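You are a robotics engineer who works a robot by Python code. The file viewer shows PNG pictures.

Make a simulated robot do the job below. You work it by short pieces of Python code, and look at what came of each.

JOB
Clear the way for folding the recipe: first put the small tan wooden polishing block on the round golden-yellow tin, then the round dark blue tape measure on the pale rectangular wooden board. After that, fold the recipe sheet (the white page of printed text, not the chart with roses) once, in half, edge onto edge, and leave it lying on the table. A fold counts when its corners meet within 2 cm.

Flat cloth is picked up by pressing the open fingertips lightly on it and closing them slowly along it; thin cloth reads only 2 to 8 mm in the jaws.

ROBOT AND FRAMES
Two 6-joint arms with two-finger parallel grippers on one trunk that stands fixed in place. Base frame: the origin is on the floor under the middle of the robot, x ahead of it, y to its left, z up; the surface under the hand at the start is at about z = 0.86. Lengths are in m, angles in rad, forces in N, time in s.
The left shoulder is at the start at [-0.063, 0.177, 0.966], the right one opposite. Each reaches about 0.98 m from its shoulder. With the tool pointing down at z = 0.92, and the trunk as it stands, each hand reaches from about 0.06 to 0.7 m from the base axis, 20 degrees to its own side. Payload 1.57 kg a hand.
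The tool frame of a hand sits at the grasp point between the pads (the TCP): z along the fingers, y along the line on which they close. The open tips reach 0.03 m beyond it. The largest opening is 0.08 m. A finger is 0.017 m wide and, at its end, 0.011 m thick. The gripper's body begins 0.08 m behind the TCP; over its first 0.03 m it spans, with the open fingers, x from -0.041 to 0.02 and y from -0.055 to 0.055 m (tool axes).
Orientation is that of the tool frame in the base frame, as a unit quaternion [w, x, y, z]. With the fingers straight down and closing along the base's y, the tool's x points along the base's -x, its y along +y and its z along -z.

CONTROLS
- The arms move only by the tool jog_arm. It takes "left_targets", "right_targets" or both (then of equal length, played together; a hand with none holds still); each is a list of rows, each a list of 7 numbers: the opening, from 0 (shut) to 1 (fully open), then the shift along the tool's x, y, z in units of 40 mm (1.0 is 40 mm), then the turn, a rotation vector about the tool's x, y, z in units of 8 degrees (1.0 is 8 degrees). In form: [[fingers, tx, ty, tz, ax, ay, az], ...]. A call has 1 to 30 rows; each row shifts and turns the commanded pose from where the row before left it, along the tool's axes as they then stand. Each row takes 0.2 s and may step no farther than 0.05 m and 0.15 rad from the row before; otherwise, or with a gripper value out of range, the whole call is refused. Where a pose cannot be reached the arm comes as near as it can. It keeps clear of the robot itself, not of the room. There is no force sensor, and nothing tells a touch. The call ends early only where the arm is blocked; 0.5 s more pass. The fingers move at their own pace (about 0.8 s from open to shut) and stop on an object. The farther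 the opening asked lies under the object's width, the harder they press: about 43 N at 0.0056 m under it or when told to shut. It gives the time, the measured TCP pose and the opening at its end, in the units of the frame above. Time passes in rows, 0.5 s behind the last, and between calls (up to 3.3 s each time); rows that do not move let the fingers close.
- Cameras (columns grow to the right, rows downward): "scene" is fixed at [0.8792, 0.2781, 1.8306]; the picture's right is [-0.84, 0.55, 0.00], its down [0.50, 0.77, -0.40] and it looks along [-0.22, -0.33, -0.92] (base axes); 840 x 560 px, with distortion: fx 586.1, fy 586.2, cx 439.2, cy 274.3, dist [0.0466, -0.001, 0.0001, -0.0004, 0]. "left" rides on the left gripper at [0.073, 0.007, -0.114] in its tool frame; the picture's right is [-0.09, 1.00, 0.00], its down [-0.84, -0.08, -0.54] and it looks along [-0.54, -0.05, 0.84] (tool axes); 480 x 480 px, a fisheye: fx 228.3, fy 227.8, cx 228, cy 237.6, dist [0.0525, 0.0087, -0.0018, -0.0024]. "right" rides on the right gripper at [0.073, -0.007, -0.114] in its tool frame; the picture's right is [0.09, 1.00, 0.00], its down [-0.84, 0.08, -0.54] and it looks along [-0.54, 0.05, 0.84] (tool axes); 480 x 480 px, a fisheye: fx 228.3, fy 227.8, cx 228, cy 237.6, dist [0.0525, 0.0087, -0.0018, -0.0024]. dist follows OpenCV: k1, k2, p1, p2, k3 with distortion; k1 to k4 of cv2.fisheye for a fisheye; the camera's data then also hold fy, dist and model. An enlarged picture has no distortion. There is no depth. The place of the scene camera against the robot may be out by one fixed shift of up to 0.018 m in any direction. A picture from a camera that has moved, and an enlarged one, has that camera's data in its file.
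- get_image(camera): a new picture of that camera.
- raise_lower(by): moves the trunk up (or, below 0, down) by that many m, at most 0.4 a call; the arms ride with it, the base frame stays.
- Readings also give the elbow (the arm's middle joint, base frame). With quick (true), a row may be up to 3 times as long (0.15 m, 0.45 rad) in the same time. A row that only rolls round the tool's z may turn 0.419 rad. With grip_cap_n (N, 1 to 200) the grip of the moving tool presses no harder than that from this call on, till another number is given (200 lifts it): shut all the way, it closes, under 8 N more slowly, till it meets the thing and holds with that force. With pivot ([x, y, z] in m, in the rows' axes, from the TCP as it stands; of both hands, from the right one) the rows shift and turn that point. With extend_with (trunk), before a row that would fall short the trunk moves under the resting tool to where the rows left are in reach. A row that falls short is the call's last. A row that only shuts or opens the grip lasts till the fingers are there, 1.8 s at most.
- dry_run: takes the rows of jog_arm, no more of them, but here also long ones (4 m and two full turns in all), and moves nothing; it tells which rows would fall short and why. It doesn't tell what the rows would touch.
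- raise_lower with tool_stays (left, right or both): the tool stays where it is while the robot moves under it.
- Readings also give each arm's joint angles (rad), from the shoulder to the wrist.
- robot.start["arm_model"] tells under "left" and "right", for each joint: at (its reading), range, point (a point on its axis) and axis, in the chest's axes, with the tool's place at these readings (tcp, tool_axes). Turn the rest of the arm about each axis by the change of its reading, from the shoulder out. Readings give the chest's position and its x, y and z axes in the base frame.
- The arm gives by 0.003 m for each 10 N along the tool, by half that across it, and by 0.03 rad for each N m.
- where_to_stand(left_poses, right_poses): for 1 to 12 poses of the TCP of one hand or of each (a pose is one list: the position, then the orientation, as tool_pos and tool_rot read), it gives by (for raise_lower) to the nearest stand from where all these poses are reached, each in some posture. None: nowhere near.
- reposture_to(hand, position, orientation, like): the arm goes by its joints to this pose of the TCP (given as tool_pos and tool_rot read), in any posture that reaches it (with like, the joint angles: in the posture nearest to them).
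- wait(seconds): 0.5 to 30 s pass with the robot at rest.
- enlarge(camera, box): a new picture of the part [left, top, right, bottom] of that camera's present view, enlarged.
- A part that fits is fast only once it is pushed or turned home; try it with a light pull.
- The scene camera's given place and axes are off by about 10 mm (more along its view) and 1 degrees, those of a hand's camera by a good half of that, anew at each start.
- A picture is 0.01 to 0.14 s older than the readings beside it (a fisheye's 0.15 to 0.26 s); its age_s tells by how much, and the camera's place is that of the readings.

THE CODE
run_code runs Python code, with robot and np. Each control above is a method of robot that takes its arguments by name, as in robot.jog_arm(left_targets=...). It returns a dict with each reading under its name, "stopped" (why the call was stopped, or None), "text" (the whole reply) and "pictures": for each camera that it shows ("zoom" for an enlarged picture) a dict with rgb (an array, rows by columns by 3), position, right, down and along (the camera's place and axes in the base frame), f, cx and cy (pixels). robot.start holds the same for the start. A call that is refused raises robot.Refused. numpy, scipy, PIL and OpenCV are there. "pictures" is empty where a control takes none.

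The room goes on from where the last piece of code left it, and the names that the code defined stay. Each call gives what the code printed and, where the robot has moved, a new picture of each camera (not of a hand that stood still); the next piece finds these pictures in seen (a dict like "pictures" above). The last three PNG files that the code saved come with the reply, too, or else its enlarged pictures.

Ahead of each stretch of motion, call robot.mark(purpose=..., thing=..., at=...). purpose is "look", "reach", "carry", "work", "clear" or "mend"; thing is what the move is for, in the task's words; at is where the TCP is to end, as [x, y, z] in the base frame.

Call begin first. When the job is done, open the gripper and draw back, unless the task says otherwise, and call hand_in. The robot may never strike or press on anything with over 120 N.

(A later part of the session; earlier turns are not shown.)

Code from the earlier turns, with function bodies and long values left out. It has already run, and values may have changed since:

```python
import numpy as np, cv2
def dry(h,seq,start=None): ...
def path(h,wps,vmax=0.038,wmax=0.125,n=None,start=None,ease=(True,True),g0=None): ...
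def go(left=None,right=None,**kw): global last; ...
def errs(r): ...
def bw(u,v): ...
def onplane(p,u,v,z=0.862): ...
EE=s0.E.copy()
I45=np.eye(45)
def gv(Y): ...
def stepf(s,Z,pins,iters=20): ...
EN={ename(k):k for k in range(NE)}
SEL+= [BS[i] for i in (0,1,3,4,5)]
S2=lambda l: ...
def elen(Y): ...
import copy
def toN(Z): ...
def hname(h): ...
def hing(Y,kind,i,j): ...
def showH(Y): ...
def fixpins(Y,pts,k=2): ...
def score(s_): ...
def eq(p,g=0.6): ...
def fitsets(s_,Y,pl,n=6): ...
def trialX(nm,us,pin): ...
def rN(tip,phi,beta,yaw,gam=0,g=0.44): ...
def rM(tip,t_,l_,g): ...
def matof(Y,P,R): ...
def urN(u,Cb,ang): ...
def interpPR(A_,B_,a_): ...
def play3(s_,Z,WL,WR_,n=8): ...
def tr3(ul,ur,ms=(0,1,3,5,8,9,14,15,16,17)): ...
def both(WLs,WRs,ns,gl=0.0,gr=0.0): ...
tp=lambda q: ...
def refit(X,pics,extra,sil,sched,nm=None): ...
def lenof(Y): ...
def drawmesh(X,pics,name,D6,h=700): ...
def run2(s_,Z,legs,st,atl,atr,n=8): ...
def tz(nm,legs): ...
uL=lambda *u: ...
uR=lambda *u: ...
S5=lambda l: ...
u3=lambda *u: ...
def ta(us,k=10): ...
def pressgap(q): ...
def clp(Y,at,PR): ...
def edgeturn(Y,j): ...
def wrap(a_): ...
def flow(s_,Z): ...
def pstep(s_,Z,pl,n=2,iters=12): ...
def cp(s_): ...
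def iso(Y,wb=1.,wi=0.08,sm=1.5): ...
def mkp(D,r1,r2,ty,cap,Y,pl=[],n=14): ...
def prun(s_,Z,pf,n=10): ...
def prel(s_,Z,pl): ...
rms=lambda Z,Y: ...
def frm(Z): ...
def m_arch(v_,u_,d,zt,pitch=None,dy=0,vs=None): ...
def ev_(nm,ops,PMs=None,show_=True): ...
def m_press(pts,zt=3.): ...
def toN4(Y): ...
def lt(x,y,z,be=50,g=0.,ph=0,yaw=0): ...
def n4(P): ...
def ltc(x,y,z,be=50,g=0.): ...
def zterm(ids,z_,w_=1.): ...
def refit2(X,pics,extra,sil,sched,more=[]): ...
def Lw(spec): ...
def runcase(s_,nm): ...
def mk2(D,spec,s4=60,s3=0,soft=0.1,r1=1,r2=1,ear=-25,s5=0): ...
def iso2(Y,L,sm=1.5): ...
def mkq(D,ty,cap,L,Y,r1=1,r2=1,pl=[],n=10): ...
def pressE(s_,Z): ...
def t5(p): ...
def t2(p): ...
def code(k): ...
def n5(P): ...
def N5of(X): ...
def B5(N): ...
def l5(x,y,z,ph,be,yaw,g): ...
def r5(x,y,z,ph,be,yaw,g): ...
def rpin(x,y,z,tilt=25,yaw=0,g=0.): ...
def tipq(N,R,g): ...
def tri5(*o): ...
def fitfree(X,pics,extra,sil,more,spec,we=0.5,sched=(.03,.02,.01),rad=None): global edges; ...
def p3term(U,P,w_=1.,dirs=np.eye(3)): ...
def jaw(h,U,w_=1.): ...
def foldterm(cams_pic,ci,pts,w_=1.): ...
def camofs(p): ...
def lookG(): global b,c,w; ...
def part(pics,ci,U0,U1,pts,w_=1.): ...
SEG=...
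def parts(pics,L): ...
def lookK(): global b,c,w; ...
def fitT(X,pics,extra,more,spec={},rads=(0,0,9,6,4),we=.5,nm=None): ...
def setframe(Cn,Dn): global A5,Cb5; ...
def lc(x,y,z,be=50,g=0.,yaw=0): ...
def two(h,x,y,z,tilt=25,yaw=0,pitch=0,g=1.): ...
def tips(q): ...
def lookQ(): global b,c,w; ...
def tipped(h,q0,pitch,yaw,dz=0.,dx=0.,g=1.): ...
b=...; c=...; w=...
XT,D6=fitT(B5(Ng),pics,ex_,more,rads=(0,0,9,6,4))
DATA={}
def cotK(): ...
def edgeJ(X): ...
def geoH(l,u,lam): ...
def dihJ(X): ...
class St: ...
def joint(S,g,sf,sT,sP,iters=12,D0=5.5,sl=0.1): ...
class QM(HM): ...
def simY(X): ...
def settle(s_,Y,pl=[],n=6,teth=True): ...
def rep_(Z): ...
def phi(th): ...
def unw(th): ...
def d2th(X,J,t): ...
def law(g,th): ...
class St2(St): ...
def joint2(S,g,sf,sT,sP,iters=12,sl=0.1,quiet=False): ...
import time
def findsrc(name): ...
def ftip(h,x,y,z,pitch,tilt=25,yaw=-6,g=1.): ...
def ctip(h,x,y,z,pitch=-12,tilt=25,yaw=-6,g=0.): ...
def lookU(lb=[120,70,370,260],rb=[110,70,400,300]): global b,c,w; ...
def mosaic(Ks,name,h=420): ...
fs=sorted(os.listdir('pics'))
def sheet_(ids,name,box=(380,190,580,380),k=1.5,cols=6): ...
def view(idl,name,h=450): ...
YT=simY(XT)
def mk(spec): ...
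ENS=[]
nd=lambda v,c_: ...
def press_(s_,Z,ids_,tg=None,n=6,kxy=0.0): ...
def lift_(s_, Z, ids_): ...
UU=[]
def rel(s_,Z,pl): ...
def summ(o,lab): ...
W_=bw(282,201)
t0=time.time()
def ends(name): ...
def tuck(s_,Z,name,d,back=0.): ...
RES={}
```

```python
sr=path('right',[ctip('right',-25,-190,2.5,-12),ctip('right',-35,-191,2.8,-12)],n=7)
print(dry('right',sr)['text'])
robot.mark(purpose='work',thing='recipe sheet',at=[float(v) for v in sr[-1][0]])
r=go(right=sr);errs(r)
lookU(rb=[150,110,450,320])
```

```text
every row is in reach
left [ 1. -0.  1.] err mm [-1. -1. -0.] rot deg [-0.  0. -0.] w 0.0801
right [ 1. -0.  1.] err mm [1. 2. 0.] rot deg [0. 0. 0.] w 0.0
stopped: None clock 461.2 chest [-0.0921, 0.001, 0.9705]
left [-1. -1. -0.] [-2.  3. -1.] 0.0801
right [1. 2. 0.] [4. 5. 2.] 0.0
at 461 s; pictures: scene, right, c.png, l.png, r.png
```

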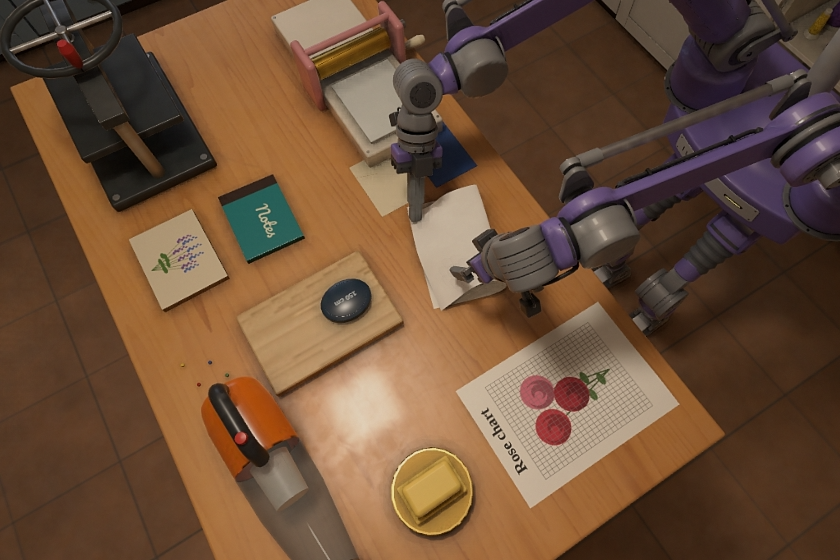

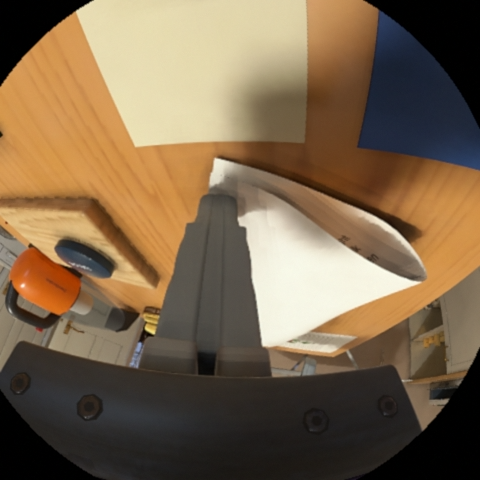

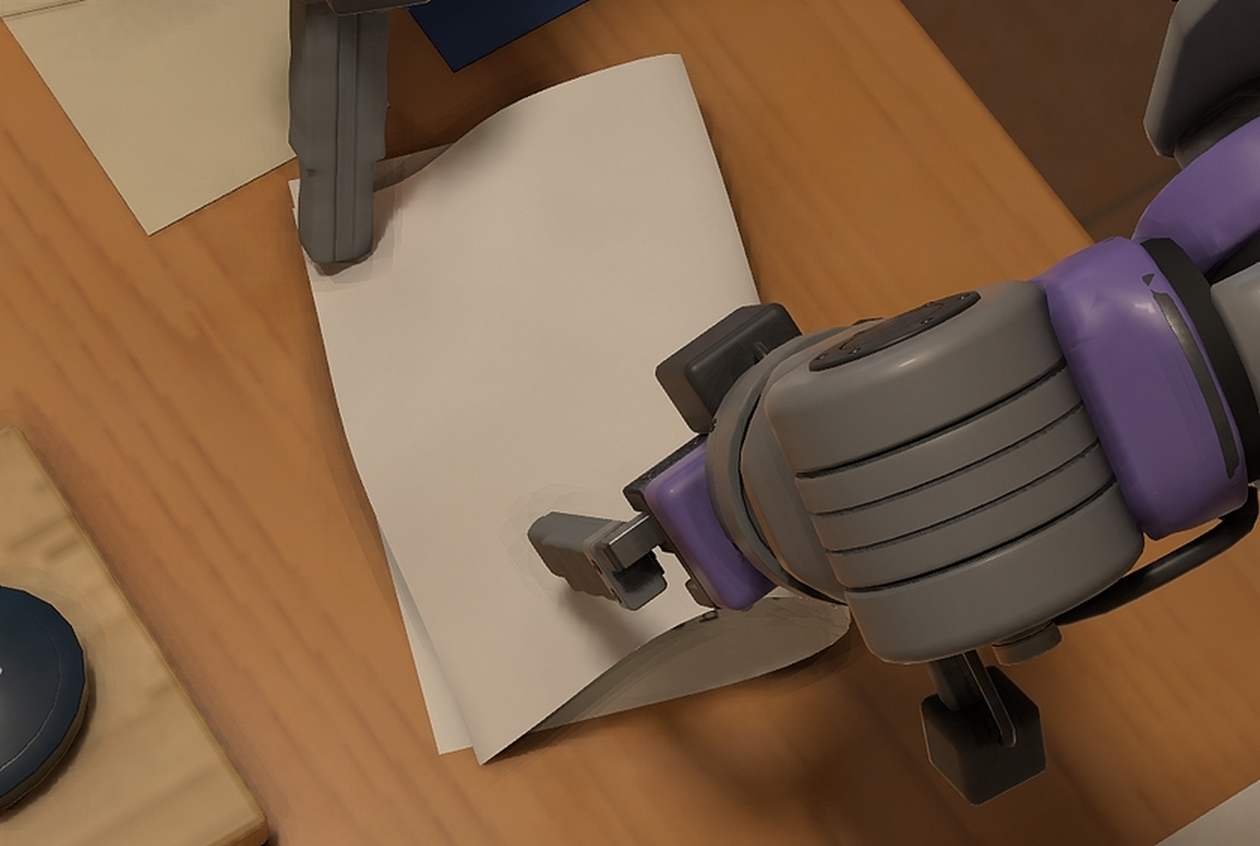

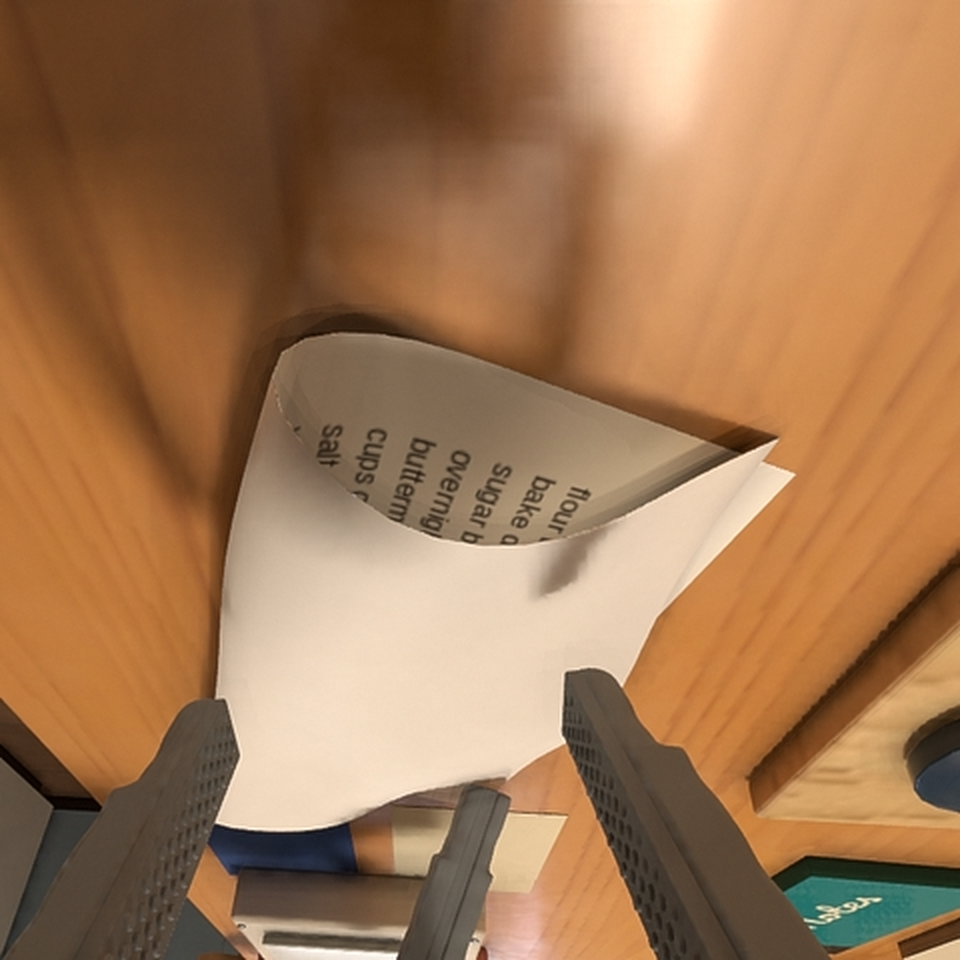

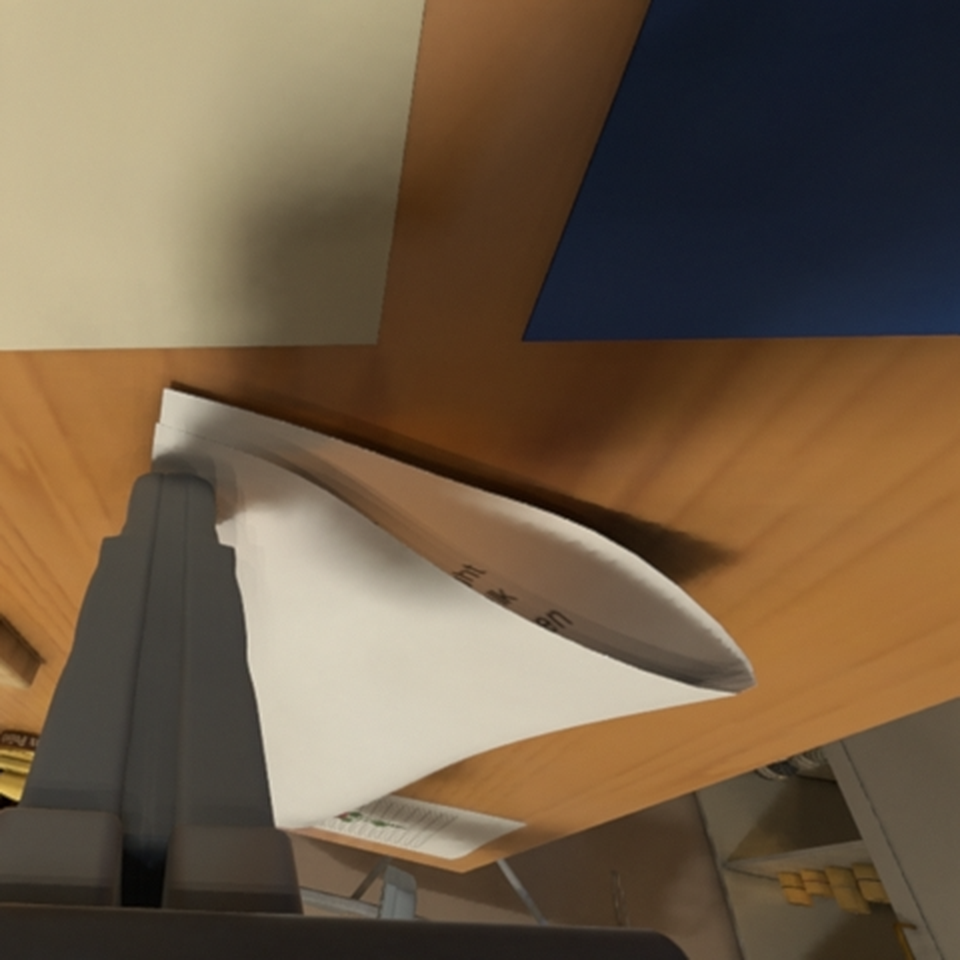

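```python
KV=(c,b,w)
zz=[3.5,5,7,10,13.5,17.5,22,27,33,40,48,56,62]
sr=[ctip('right',-35-0.25*max(0,z_-35),-191,z_,-12) for z_ in zz]
print(dry('right',sr)['text'])
robot.mark(purpose='clear',thing='recipe sheet',at=[float(v) for v in sr[-1][0]])
r=go(right=sr);errs(r)
lookU(rb=[150,60,430,300])
```

```text
every row is in reach
left [ 1. -0.  1.] err mm [-1. -1. -0.] rot deg [-0.  0. -0.] w 0.0801
right [ 1. -0.  1.] err mm [ 1.  0. -0.] rot deg [0. 0. 0.] w 0.0
stopped: None clock 464.3 chest [-0.0921, 0.001, 0.9705]
left [-1. -1. -0.] [-2.  3. -1.] 0.0801
right [ 1.  0. -0.] [6. 6. 2.] 0.0
at 464 s; pictures: scene, right, c.png, l.png, r.png
```

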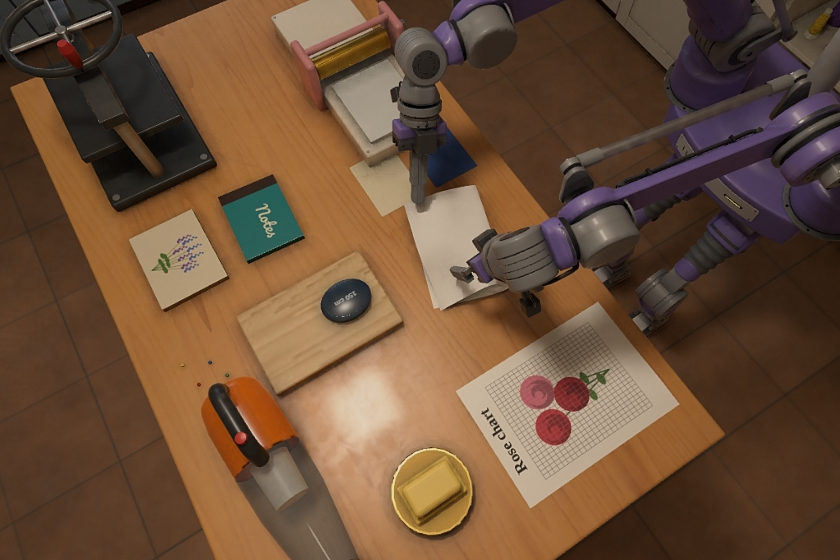

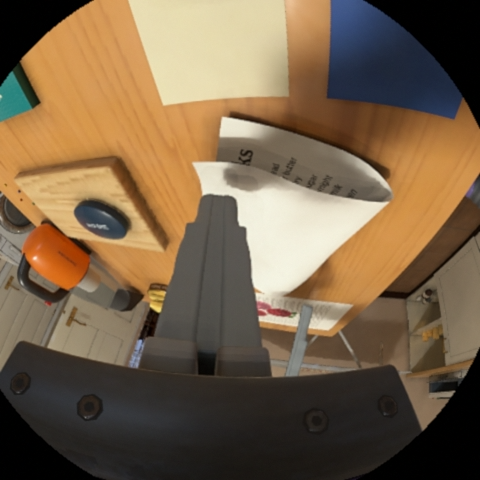

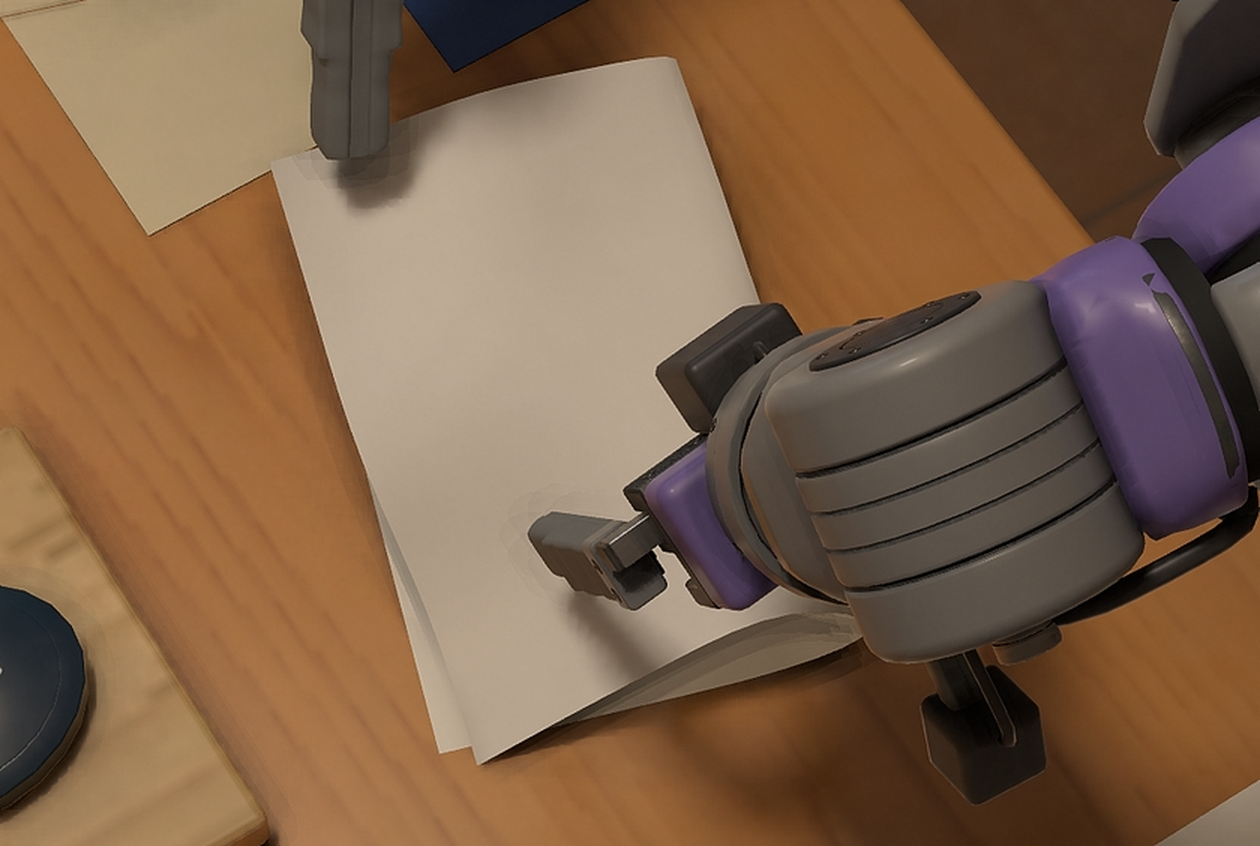

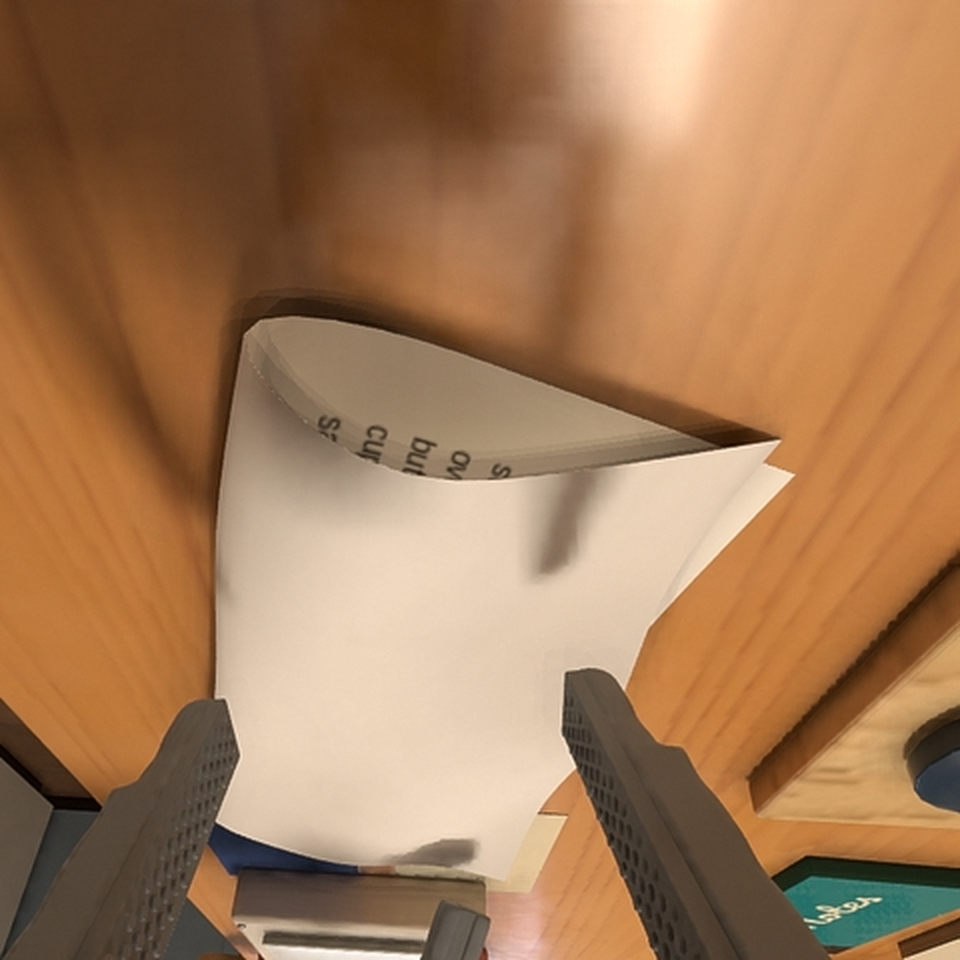

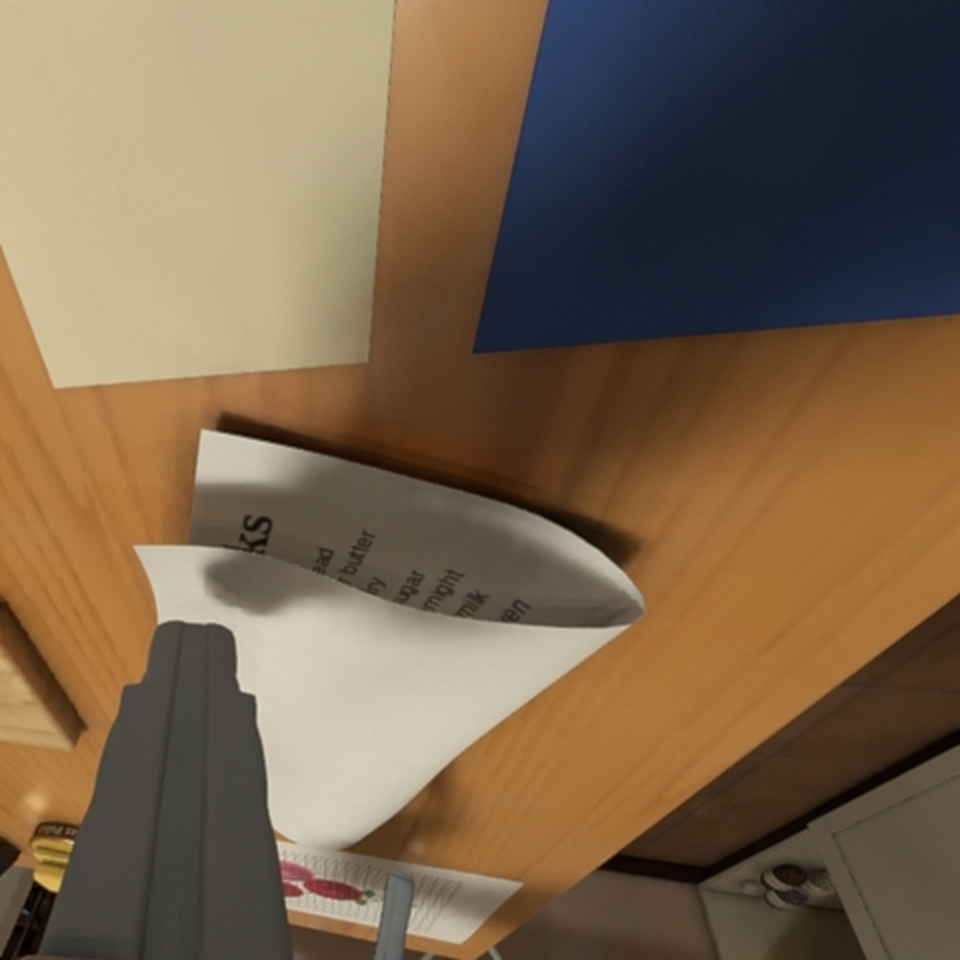

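```python
np.set_printoptions(precision=1,suppress=True,linewidth=220)
KW_=(c,b,w)
A_=tri5((c,*t5((271,163))),(b,*t2((133,546))),(w,*t2((501,880))));B_=tri5((c,*t5((478,765))),(w,*t2((781,439))));C_=tri5((c,*t5((440,753))),(w,*t2((795,474))))
print('A',A_,'B',B_,'C',C_)
for z_ in (0.861,0.865,0.869): print('D',n5(onplane(b,*t2((202,429)),z_)))
s=code(618);print(s[s.index("(1,'Ru',S2"):])
print(SEG)
```

```text
A (array([ -10.8, -198.8,   45.9]), array([0.5, 1.6, 1.5])) B (array([ 4.6, -1.4, -1.2]), array([0.4, 0.4])) C (array([13.8, -9.7, -1.2]), array([0.5, 0.5]))
D [ -17.6 -208.2    0. ]
D [ -18.7 -210.3    4. ]
D [ -19.8 -212.3    8. ]
(1,'Ru',S2([(220,559),(270,541),(340,528),(440,525),(520,520),(600,502),(680,480),(750,452)]),2),(1,'Rl',S2([(260,406),(400,385),(540,369),(630,362),(700,369),(755,387)]),2),
(1,'N',S2([(200,603),(250,632),(300,675),(410,768)]),1),(1,'F',S2([(220,468),(255,522)]),1),(1,'Lu',S2([(500,830),(560,851),(620,864),(670,855)]),.7),(1,'V',S2([(775,480),(755,570),(735,650),(712,770)]),.7),(2,'V',S2([(160,490),(185,590),(210,680),(246,790)]),.7)]
more=parts(pics,PL_)
Ng=Y8.copy()-[0,0,1.5];Ng=Ng+[-6,-2,0]
XT,D6=fitT(B5(Ng),pics,ex_,more,rads=(0,0,9,6,4))
print(N5of(XT).reshape(9,15));showH(XT);np.set_printoptions(precision=1,suppress=True,linewidth=220);showL(elen(XT));print(gv(XT),D6)
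cl=type(SEL[1][0]);print(cl.__mro__)
for k_ in cl.__mro__[:-1]:
    for n_,f in k_.__dict__.items():
        if callable(f):
            try: print(inspect.getsource(f))
            except Exception as e: print(n_,e)
print(inspect.getsource(fric));print([(s[0].soft,s[0].kh[:3]) for s in SEL])
{'Lu': ((148.5, 0), (297, 0)), 'Ll': ((0, 0), (148.5, 0)), 'Ru': ((148.5, 210), (297, 210)), 'Rl': ((0, 210), (148.5, 210)), 'N': ((297, 0), (297, 210)), 'F': ((0, 0), (0, 210)), 'V': ((148.5, 0), (148.5, 210)), 'Lm': ((90, 0), (297, 0)), 'Rm': ((90, 210), (297, 210))}
at 464 s; pictures: none, as the robot has not moved
```

```python
Aw,Bw,Cw,Dw=[B5(np.array(p)) for p in (A_[0],B_[0],C_[0],[-19.6,-212,7])]
NT_old=N5of(XT)-[N5of(XT)[0,0],N5of(XT)[0,1],0]
setframe(C_[0],np.array([-19.6,-212]))
print(N5of(np.array([Aw,Bw,Cw,Dw])))
np.set_printoptions(precision=0,suppress=True,linewidth=220)
pics=[c,b,w]
ex_=[(0,np.array([[297,0],[0,0.],[297,210],[148.5,210]]),S5([(478,765),(440,753),(271,163),(675,58)]),2),
(2,np.array([[297,0],[0,0.],[297,210],[148.5,0]]),S2([(781,439),(795,474),(501,880),(244,335)]),2),(1,np.array([[297,210],[148.5,210],[0,210]]),S2([(133,546),(646,615),(202,429)]),2)]
PL_=[(0,'N',S5([(290,230),(312,300),(340,395),(372,485),(405,570),(445,670)]),1.5),(0,'F',S5([(392,570),(412,645),(430,715)]),1.5),
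(0,'Lu',S5([(530,735),(590,699),(650,667),(710,637),(770,615),(810,613)]),2),(0,'Ll',S5([(600,718),(680,702),(760,683),(820,662)]),1.5),
(0,'Ru',S5([(300,153),(410,117),(460,98),(520,82),(590,68),(640,59)]),1.5),(0,'V',S5([(690,105),(715,180),(740,255)]),1),
(2,'Lu',S2([(262,375),(290,415),(330,447),(380,470),(450,480),(530,477),(620,464),(700,451)]),2),(2,'Ll',S2([(262,321),(300,316),(360,323),(430,345),(520,374),(620,411),(700,441)]),2),
(2,'N',S2([(750,478),(700,545),(652,627),(560,793),(520,850)]),1),(2,'F',S2([(740,535),(690,586)]),1),(2,'Ru',S2([(230,828),(290,851),(360,866),(440,872)]),.7),(2,'V',S2([(232,400),(221,500),(216,600)]),.7),
(1,'Ru',S2([(180,545),(240,549),(300,566),(370,594),(440,614),(520,625),(600,626)]),2),(1,'Rl',S2([(260,440),(340,458),(420,478),(500,503),(560,533),(610,572)]),2),
(1,'N',S2([(148,578),(157,615)]),1),(1,'F',S2([(197,480),(192,535)]),1),(1,'V',S2([(580,662),(500,724),(440,778)]),.7),(1,'Lu',S2([(300,843),(335,849)]),.5)]
more=parts(pics,PL_)
XW,D6=fitT(B5(NT_old),pics,ex_,more,rads=(0,0,9,6,4))
DATA['W']=dict(pics=pics,ex=ex_,PL=PL_,X=XW.copy())
print(N5of(XW).reshape(9,15));showH(XW);print(gv(XW),D6)
```

```text
frame [701.4 -27.5] -17.575495832783023
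[[   6.5 -190.6   45.9]
 [ -10.4    6.7   -1.2]
 [   0.     0.    -1.2]
 [   0.  -205.     7. ]]
[16, 4] 60.4 [ 1.  3.  2.  2.  1.  0.  0.  1.  3.  1.  0.  4.  2.  2.  0.  3.  0.  2.  3.  1.  0.  0.  1. 22.  0.  4.  2.]
[[   0.    0.   -0.   -0.  -51.    2.   -0. -103.   -1.   -1. -155.    6.   -1. -207.    9.]
 [ -36.    2.    3.  -37.  -50.    0.  -37. -102.   -1.  -37. -155.    1.  -37. -207.    5.]
 [ -72.    4.    6.  -74.  -50.    4.  -74. -102.   -1.  -74. -154.   -1.  -74. -207.    3.]
 [-108.    4.    6. -110.  -50.    4. -110. -102.    2. -111. -155.    2. -109. -206.   10.]
 [-137.    4.   24. -140.  -50.   25. -136. -103.   28. -136. -153.   30. -135. -204.   34.]
 [-108.   -2.   45. -107.  -52.   45. -104. -103.   49.  -98. -151.   29.  -99. -200.   44.]
 [ -74.   -2.   30.  -77.  -52.   22.  -68.  -97.   46.  -61. -148.   35.  -63. -198.   49.]
 [ -42.    1.   14.  -42.  -50.   12.  -32.  -92.   41.  -27. -145.   48.  -28. -197.   42.]
 [ -10.    7.   -1.   -6.  -46.    3.    2.  -91.   28.    4. -143.   28.    6. -191.   46.]]
0 lat  lon [0. 8. 2.] dia [ -9.   3. -10.   1.]
1 lat [8. 7. 8. 5.] lon [1. 7. 5.] dia [ 2. -8. -3. -1.]
2 lat [-7. -1.  6.  8.] lon [-3.  2.  3.] dia [-1.  6.  1.  8.]
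3 lat [33. 33. 41. 36.] lon [-1. -5.  6.] dia [ 6. 11.  2. -5.]
4 lat [108. 103.  99. 137.] lon [ -0.   1. -28.] dia [  5.  -2.  42. -22.]
5 lat [55. 72.  6.  8.] lon [-15.  50. -31.] dia [ 17. -43. -17.   1.]
6 lat [-10.  12.  18. -13.] lon [-32.  46. -11.] dia [-13. -11. -36.  42.]
7 lat [ 8.  5. 41. 21.] lon [-31.  21.   7.] dia [-14.  10.  16. -51.]
8 lat  lon  dia 
(array([-10.,   6.,  -0.]), array([ 8., 16., 37.])) [[ 0.  0.  0.  0.  0. -0.]
 [ 0. -1. -0. -1. -0. -0.]
 [ 1.  0. -0.  0.  0.  1.]]
at 464 s; pictures: none, as the robot has not moved
```

```python
print([f for f in fs if f[:4] in ('%d_'%i for i in range(421,440)) and f.endswith('png')])
view([428,429],'m1.png',h=900)
view([426,431,432],'m2.png',h=620)
```

```text
['421_left.png', '421_right.png', '421_scene.png', '423_zoom.png', '424_zoom.png', '425_zoom.png', '426_left.png', '426_right.png', '426_scene.png', '428_zoom.png', '429_zoom.png', '430_zoom.png', '431_left.png', '431_right.png', '431_scene.png', '432_right.png', '433_zoom.png', '434_zoom.png', '436_zoom.png', '437_zoom.png', '438_zoom.png', '439_left.png', '439_right.png', '439_scene.png']
at 464 s; pictures: m1.png, m2.png
```

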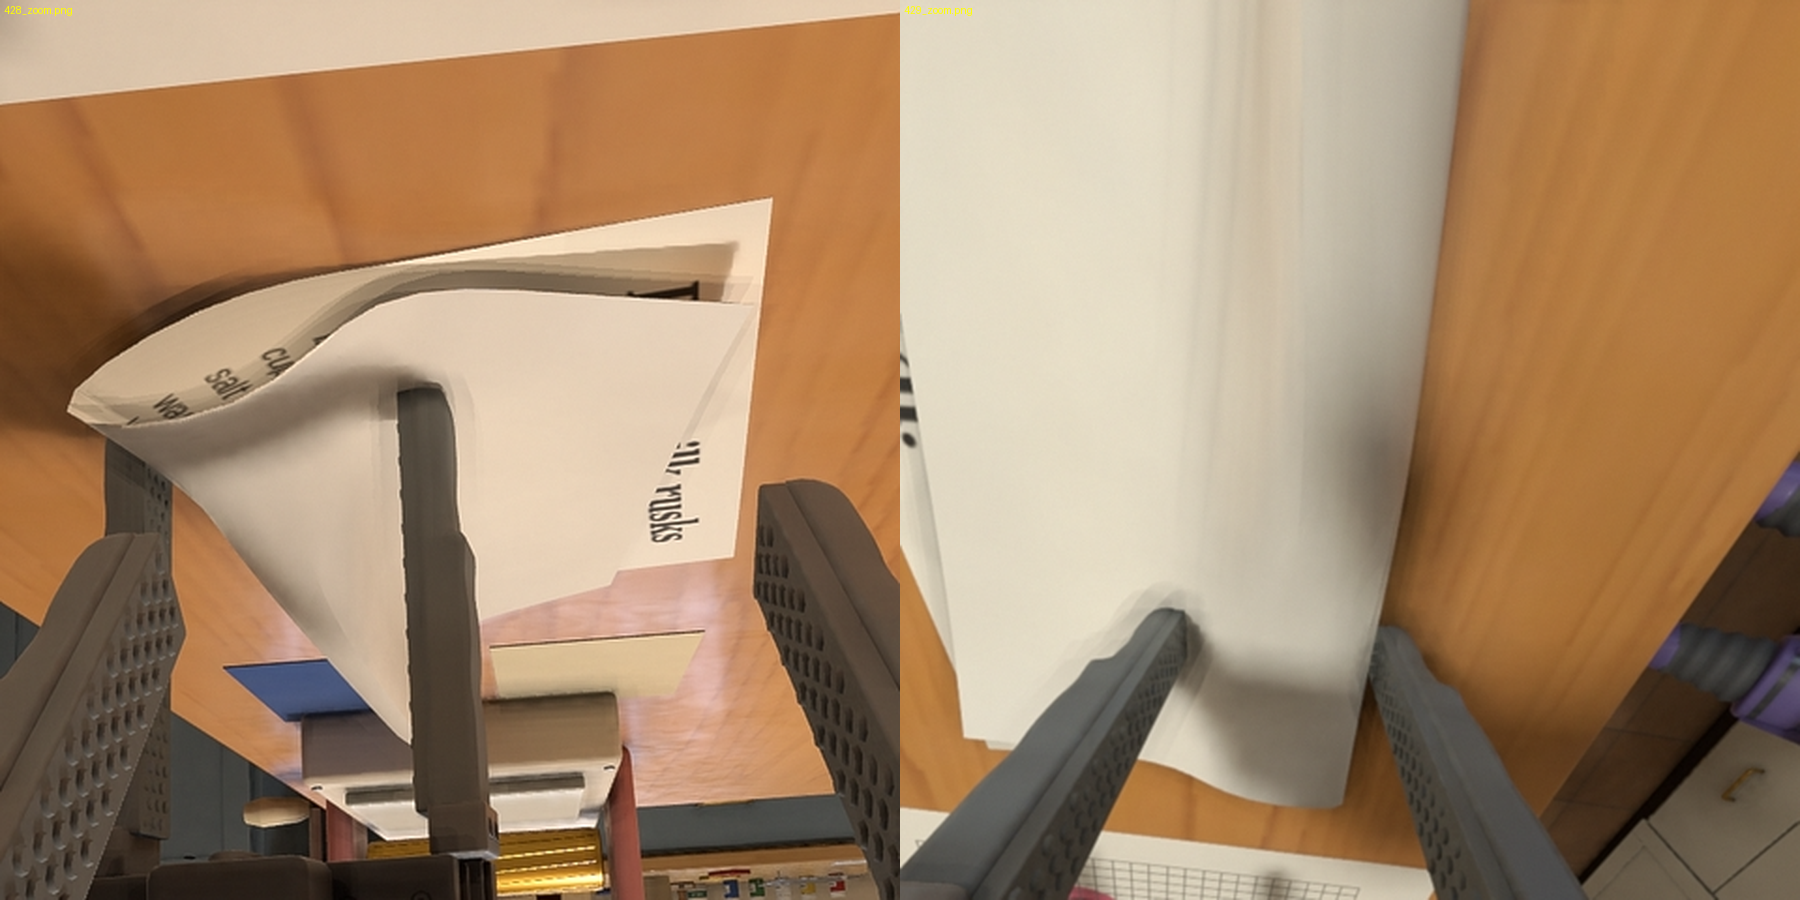

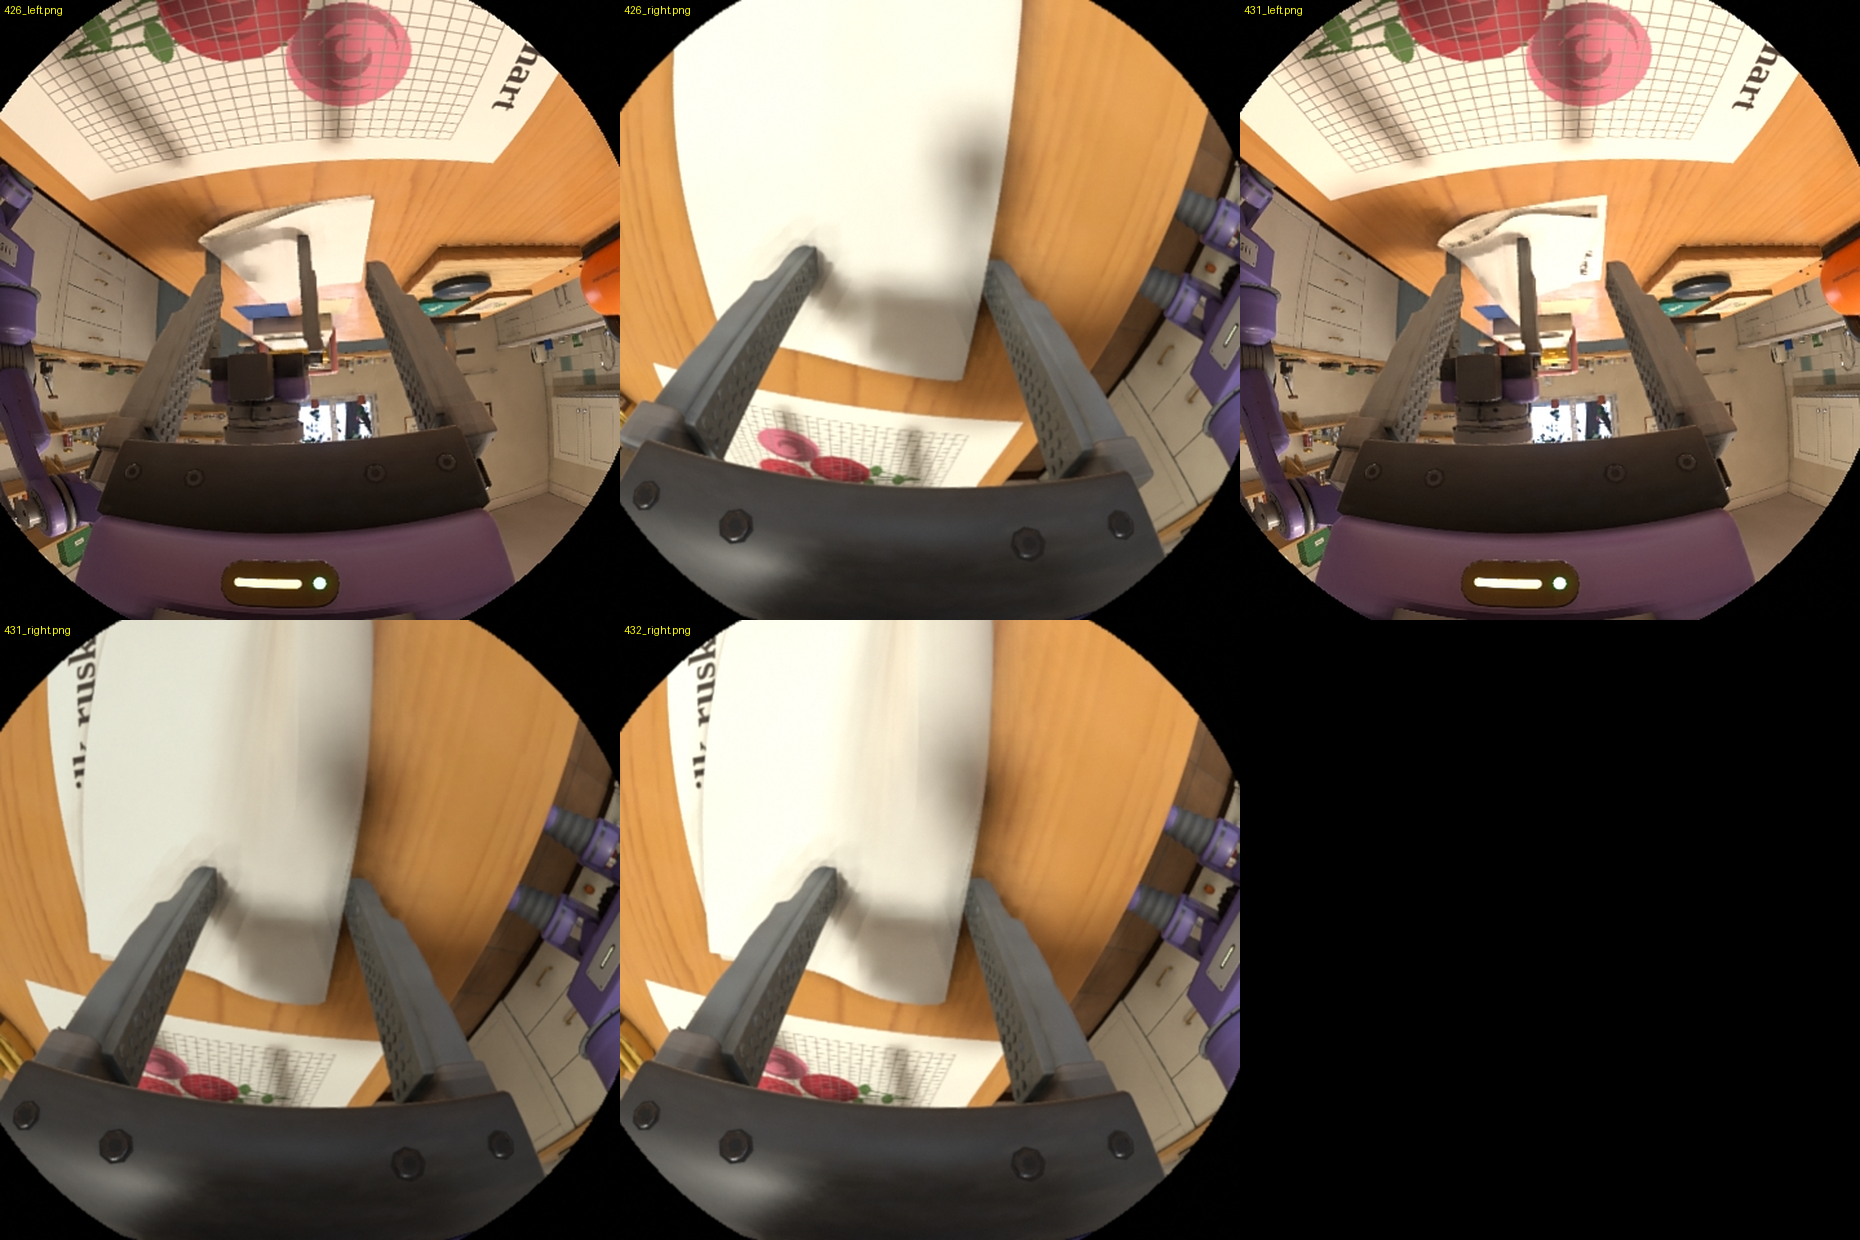

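```python
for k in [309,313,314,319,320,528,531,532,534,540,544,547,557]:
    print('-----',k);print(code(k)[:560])
view(list(range(818,825))+list(range(827,831)),'m1.png',h=420)
```

```text
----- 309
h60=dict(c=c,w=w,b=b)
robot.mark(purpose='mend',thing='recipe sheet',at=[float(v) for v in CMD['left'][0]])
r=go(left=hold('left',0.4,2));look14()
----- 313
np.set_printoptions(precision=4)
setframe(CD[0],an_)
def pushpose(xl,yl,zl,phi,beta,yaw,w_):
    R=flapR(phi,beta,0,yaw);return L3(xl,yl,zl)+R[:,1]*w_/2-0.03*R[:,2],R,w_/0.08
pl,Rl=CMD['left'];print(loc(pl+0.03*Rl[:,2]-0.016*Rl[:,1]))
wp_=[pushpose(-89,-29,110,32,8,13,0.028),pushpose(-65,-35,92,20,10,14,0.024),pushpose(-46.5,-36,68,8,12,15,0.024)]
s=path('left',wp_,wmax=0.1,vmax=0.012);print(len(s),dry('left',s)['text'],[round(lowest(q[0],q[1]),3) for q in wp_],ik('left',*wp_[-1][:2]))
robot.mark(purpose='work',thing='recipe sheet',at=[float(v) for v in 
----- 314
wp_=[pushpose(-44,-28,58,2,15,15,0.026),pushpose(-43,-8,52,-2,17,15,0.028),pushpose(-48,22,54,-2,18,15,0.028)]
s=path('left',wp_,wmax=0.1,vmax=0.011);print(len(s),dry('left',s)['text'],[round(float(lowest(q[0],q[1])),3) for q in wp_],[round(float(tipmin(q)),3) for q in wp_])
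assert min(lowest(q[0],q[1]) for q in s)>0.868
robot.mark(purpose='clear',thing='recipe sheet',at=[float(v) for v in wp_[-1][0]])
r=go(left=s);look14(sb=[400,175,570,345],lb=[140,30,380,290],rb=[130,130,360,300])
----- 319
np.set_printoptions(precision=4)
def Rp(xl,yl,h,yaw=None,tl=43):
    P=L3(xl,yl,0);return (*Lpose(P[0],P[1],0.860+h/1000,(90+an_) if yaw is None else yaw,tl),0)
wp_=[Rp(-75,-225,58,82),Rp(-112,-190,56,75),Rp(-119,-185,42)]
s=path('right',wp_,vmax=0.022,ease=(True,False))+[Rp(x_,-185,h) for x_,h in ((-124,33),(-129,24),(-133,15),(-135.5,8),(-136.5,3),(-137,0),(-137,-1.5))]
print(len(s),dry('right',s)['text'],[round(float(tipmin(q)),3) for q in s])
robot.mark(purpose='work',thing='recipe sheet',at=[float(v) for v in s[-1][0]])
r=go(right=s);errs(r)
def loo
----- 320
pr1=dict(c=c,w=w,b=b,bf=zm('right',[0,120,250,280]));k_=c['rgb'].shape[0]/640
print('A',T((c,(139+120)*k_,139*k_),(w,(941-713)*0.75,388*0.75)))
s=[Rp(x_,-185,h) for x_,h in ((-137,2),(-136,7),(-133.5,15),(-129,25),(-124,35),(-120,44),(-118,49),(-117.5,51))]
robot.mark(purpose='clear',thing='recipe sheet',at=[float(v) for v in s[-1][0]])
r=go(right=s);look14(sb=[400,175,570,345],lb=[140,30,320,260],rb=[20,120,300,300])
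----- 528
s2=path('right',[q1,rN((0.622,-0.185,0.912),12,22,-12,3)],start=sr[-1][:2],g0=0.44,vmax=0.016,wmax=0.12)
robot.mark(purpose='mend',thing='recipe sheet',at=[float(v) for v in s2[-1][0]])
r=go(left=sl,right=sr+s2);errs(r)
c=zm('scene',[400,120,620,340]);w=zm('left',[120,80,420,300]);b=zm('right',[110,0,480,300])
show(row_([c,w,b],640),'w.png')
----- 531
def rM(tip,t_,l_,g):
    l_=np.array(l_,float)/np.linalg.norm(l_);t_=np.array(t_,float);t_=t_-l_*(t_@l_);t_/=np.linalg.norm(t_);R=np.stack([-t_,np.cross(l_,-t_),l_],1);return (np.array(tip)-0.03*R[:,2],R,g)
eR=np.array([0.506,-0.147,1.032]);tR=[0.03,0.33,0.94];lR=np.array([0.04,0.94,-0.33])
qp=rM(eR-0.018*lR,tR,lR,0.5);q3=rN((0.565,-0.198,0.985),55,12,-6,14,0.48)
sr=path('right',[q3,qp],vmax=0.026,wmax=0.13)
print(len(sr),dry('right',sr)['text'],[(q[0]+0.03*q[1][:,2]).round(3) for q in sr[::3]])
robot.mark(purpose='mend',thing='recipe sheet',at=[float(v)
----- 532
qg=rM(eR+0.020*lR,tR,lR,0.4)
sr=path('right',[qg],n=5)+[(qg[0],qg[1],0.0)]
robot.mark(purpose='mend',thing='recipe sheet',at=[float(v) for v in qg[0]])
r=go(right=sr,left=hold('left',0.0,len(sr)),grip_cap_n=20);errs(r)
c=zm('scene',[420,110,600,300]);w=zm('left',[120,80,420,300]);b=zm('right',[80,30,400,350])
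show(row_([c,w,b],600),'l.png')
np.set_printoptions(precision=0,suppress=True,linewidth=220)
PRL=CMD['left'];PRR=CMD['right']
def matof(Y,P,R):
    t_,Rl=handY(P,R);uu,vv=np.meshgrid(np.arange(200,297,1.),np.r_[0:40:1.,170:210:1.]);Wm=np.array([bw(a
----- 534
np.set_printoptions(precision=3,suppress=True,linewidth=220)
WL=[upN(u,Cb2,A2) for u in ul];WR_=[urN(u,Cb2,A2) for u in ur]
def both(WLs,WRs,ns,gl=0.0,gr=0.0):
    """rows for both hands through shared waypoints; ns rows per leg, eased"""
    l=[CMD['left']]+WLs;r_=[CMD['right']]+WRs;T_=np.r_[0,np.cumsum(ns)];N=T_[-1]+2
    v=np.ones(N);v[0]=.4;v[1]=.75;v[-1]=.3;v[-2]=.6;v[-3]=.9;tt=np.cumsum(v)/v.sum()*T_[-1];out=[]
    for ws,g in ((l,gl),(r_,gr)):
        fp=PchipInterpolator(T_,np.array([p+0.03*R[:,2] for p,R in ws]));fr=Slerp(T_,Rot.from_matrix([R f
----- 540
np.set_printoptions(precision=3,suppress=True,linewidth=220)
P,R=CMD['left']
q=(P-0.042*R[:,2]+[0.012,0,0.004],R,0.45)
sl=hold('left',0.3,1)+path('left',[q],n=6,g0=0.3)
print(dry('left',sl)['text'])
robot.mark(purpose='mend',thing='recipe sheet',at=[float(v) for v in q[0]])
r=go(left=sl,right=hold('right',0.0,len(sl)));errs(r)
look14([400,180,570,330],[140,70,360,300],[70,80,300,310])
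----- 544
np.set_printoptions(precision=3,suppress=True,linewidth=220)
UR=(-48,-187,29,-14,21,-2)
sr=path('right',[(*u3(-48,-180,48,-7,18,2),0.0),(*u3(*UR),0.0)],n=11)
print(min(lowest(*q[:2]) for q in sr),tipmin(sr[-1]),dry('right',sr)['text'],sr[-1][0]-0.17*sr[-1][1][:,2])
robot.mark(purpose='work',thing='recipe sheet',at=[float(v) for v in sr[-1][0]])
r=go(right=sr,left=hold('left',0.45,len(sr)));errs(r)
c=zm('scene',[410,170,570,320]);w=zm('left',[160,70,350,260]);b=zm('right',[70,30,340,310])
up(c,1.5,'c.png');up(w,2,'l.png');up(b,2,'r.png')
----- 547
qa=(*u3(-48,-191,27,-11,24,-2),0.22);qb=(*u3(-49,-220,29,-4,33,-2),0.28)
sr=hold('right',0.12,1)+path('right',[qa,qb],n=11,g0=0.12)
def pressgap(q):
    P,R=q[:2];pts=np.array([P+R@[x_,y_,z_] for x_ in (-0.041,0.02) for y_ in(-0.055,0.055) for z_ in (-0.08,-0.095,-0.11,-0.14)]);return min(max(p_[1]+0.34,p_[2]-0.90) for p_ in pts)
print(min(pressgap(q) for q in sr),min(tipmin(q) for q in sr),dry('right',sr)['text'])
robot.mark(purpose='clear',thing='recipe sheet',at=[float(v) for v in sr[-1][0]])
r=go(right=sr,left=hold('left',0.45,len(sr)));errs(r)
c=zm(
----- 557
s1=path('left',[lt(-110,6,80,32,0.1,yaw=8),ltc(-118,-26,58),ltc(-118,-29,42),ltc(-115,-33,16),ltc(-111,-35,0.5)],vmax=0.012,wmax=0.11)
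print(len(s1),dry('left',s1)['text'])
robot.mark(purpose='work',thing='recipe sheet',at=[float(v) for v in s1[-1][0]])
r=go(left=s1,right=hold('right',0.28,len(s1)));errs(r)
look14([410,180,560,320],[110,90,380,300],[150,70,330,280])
at 464 s; pictures: m1.png
```

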